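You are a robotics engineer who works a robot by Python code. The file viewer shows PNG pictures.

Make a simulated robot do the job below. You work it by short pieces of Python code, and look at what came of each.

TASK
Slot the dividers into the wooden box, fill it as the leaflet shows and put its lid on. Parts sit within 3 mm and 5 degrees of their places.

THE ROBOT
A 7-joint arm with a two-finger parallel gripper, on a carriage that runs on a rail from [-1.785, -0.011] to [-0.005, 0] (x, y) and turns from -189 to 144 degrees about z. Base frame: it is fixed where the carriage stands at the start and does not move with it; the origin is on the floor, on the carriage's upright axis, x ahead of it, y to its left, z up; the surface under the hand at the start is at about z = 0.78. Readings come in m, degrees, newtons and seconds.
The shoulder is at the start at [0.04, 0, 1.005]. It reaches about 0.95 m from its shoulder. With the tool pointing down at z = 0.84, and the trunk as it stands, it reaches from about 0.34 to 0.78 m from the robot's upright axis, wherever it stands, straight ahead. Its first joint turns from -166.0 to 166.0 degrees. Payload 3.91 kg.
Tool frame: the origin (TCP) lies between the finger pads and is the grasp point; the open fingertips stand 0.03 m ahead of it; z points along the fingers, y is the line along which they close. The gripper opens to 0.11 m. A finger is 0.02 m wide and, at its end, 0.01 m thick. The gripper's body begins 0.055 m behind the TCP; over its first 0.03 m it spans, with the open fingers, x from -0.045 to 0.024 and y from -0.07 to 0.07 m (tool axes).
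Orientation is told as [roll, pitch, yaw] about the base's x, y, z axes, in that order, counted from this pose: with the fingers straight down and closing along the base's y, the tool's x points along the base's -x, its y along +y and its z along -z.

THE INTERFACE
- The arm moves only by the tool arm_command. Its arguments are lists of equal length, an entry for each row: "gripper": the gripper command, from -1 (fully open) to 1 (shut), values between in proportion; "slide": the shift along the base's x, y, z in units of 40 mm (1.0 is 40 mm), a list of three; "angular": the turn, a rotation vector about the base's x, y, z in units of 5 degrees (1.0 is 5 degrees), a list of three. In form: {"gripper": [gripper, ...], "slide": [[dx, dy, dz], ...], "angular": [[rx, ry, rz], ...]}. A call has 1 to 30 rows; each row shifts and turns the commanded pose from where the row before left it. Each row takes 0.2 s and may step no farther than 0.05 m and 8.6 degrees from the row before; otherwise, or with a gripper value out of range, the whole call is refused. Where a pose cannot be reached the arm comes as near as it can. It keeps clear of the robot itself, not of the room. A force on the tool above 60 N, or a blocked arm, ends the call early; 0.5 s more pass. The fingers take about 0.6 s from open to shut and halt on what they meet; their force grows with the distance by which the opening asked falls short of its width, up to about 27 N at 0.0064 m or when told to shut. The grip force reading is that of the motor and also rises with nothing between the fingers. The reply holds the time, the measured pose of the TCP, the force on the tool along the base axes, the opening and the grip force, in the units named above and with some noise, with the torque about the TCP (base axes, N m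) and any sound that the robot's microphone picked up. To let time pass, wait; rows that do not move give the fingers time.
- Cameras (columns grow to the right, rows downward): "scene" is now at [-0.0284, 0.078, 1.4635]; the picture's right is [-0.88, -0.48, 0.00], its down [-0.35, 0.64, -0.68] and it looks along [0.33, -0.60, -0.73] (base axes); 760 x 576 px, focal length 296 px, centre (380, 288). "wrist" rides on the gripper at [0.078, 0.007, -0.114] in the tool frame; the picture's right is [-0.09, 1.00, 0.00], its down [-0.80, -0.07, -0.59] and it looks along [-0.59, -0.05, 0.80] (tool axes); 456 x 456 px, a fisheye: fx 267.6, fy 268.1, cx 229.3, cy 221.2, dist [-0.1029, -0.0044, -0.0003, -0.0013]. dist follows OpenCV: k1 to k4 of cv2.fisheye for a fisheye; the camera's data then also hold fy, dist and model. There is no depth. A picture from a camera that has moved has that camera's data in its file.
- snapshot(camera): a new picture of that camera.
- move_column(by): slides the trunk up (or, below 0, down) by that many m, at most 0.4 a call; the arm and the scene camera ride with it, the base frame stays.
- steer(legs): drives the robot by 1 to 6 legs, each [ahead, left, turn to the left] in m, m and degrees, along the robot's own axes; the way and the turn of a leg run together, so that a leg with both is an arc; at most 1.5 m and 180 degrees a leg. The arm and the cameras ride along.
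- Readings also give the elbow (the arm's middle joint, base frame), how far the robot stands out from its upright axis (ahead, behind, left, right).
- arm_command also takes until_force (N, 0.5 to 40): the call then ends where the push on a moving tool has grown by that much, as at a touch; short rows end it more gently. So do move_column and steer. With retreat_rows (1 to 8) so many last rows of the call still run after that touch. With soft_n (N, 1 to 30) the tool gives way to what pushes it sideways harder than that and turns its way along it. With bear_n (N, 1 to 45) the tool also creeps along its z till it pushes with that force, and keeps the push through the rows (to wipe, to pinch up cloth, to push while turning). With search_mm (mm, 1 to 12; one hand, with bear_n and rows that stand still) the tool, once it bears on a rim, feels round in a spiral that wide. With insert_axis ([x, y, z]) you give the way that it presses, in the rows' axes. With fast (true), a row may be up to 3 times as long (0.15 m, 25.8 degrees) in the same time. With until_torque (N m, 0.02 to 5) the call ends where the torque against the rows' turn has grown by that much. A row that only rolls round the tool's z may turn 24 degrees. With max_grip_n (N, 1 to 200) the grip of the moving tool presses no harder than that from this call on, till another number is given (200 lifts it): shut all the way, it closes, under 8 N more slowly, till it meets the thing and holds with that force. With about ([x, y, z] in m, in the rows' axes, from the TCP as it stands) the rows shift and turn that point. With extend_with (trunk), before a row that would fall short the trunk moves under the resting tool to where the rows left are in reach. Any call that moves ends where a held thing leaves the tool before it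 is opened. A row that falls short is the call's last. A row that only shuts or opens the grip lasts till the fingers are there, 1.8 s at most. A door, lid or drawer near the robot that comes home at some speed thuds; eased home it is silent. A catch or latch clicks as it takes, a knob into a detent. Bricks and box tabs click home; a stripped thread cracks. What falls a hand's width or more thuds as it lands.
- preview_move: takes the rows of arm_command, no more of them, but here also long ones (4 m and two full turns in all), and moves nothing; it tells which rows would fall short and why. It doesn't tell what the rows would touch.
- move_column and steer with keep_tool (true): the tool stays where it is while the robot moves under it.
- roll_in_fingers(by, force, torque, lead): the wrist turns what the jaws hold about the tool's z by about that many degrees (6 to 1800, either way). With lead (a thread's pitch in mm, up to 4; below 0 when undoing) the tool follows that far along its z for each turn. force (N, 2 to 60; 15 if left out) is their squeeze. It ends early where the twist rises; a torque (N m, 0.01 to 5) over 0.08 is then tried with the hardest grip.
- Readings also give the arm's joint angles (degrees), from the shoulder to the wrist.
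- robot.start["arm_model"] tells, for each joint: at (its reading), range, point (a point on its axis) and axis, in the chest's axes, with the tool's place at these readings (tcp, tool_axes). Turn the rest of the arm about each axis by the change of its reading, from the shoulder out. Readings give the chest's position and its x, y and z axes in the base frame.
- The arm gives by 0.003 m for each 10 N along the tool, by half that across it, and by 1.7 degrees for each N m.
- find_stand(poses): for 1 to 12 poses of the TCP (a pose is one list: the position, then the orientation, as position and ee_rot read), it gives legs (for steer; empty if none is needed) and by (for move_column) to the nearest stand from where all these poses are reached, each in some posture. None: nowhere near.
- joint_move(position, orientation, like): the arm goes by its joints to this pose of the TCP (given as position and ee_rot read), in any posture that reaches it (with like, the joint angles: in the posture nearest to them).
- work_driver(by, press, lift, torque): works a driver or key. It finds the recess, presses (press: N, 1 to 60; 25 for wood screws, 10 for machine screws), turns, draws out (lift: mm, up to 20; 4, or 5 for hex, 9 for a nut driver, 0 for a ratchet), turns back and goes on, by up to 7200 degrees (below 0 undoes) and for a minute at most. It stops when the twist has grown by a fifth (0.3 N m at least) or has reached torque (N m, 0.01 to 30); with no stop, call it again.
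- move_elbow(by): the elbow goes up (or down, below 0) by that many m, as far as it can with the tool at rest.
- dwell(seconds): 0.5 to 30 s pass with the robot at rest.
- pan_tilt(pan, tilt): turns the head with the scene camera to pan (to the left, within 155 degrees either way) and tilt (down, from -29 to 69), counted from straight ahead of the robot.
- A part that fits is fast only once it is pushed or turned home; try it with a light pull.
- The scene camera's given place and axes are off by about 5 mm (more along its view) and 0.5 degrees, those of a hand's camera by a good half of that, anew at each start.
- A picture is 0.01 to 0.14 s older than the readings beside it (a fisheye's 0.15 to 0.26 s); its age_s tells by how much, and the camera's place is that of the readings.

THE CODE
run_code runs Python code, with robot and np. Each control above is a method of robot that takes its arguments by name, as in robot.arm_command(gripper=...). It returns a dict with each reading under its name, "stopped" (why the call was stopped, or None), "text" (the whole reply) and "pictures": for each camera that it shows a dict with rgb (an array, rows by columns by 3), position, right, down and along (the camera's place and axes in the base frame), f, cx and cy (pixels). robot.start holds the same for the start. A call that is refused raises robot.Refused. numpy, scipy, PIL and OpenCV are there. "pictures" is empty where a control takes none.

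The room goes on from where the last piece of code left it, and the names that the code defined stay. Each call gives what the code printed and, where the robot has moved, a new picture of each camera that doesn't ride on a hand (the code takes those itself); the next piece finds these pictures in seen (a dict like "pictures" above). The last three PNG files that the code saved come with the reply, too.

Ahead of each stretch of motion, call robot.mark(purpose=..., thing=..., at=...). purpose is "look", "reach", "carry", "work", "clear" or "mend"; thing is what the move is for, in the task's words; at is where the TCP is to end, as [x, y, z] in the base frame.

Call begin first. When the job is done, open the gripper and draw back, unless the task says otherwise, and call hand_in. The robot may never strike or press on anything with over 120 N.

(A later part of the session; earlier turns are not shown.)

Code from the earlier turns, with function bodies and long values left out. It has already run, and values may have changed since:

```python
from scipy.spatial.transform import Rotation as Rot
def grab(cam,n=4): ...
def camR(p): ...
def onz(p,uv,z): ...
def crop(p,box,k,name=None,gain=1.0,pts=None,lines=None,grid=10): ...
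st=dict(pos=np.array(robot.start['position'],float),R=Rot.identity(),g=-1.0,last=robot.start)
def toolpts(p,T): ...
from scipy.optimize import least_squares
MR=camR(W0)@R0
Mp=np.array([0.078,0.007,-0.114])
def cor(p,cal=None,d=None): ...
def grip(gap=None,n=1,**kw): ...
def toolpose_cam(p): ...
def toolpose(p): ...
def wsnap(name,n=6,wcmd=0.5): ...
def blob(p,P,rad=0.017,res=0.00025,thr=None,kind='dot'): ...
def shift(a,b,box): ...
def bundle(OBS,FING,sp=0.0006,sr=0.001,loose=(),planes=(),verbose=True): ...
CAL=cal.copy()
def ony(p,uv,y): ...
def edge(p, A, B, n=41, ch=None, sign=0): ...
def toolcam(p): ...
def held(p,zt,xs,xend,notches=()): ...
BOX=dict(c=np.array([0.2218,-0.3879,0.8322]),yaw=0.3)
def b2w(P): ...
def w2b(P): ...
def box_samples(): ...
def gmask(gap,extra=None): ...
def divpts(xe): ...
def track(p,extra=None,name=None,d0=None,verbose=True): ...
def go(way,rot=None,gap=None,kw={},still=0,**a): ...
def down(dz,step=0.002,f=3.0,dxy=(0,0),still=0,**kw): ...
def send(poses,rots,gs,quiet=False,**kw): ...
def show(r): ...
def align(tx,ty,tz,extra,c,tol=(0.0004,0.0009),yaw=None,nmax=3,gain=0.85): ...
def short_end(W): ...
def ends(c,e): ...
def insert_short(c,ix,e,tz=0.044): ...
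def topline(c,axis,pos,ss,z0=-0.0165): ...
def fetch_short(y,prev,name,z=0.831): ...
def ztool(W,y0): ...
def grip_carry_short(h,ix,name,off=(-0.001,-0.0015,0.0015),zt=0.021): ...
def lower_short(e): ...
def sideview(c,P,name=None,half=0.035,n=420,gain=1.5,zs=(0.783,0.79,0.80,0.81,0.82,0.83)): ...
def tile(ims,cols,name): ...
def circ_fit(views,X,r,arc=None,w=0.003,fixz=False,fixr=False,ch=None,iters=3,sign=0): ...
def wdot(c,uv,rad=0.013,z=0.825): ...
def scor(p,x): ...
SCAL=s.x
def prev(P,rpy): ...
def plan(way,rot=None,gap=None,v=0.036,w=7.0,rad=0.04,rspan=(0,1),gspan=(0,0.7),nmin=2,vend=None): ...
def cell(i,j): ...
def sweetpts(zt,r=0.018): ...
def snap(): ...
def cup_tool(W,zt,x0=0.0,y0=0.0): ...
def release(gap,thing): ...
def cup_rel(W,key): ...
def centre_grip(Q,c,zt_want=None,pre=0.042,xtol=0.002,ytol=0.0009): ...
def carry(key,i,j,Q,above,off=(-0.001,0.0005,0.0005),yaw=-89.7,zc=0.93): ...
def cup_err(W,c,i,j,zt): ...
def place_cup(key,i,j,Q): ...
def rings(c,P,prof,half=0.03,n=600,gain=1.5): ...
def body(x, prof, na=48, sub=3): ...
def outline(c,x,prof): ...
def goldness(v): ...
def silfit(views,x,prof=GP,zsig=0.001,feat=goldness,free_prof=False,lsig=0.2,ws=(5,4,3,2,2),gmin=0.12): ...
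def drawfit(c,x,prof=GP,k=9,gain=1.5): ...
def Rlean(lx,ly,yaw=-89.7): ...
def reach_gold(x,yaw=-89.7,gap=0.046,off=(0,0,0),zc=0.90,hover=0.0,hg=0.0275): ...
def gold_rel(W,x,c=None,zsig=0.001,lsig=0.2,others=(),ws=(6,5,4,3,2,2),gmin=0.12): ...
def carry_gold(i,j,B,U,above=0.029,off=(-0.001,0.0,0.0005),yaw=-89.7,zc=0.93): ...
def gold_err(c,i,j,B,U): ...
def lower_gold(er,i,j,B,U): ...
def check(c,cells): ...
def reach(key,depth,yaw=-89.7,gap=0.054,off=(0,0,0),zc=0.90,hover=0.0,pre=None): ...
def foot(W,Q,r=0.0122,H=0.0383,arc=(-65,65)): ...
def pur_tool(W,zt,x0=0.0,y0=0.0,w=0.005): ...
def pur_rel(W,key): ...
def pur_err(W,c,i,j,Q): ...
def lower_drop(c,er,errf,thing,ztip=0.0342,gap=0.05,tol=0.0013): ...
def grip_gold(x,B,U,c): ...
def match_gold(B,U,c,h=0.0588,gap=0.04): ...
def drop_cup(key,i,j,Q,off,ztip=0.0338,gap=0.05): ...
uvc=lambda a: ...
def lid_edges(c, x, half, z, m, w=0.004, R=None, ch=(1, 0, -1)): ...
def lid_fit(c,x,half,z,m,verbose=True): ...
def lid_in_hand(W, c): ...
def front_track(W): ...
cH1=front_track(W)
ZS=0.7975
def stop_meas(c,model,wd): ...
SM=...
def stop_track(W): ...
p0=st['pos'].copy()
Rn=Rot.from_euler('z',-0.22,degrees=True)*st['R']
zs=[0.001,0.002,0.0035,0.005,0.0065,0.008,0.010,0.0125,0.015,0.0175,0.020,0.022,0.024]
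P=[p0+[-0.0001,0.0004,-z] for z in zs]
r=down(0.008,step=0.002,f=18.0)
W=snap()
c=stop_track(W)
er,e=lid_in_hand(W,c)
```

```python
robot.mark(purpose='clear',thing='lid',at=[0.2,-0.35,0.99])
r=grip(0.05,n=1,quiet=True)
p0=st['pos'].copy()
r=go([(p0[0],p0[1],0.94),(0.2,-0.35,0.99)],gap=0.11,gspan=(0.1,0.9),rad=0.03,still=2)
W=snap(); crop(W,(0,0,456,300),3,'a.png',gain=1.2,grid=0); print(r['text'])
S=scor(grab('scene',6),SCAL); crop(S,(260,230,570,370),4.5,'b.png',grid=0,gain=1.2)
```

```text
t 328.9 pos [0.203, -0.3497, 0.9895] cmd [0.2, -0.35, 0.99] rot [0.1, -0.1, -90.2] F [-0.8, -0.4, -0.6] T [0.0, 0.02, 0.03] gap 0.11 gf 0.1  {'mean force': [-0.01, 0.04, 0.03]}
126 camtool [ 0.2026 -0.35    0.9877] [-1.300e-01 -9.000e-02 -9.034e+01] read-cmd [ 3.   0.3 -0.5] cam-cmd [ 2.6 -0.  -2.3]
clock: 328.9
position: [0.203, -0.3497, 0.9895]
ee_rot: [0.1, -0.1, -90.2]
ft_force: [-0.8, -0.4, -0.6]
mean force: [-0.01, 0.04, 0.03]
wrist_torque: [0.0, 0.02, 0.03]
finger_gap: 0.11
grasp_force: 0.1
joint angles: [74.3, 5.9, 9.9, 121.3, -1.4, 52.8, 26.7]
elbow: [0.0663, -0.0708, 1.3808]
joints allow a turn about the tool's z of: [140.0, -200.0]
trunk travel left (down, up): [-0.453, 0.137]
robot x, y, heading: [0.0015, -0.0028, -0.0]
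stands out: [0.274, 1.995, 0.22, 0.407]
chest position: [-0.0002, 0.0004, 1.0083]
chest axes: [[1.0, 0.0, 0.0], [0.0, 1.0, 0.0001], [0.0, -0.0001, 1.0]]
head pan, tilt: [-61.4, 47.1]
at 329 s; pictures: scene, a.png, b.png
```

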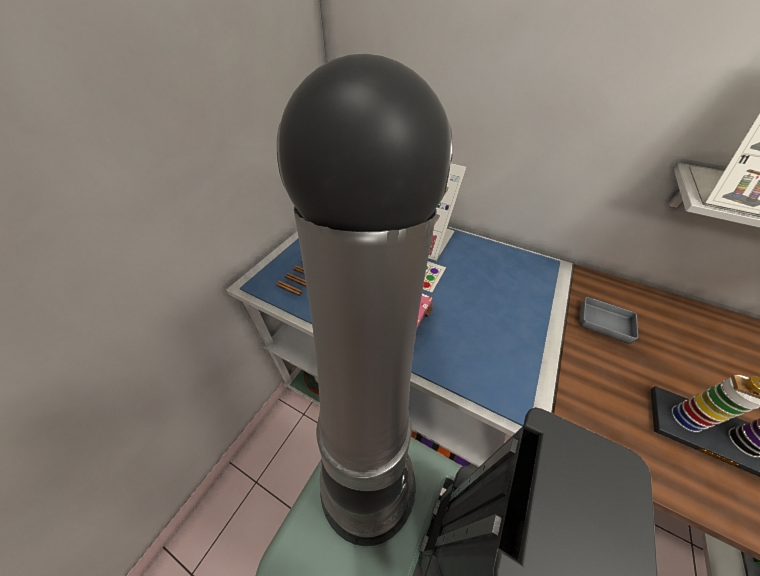

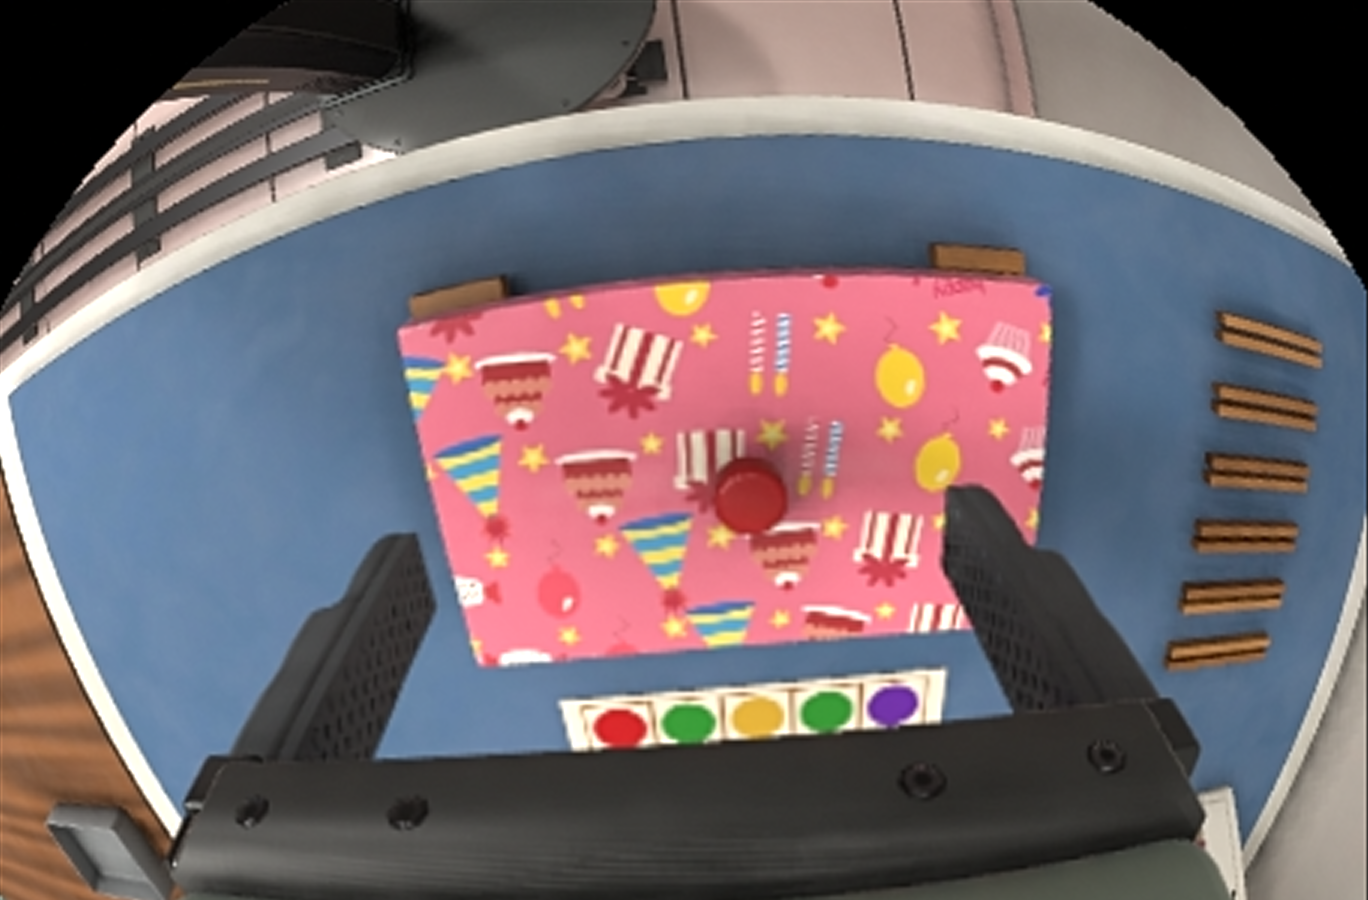

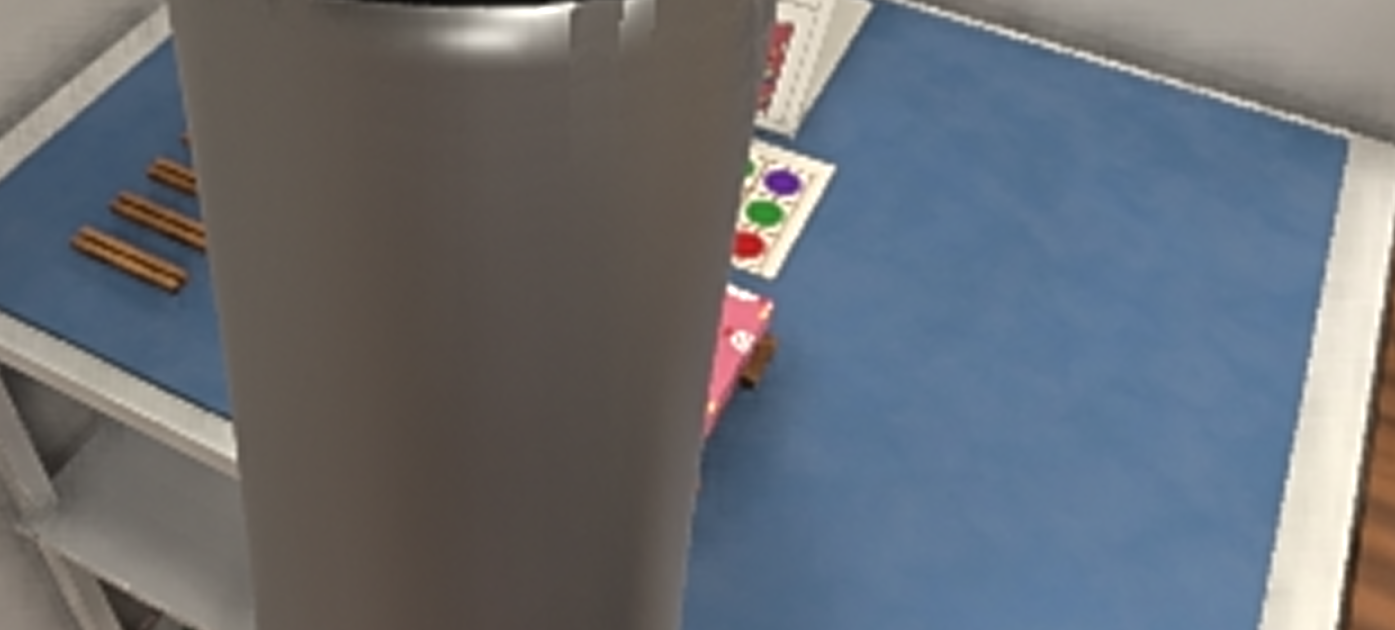

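```python
c=stop_track(W)
y,Qe=lid_fit(c,[BOX['c'][0],BOX['c'][1],np.radians(0.1)],[0.118,0.0751],0.8354,gmask(0.11))
print('lid centre in box',(w2b([y[0],y[1],0.8354])*1e3).round(1),'yaw err',np.degrees(y[2])-BOX['yaw'])
```

```text
stops n 32 med 0.04 d [-0.5  0.4  0.5  0.   0.   2. ] tool in box [-20.06  38.67 157.72]
z 0.8354 centre [ 0.2214 -0.3884] yaw -0.00 size [236.7 150.1] n 162 med 0.14
lid centre in box [-0.4 -0.5  3.2] yaw err -0.3003970684178455
at 329 s; pictures: none, as the robot has not moved
```

Request:
hand_in()

```text
Handed in.
```

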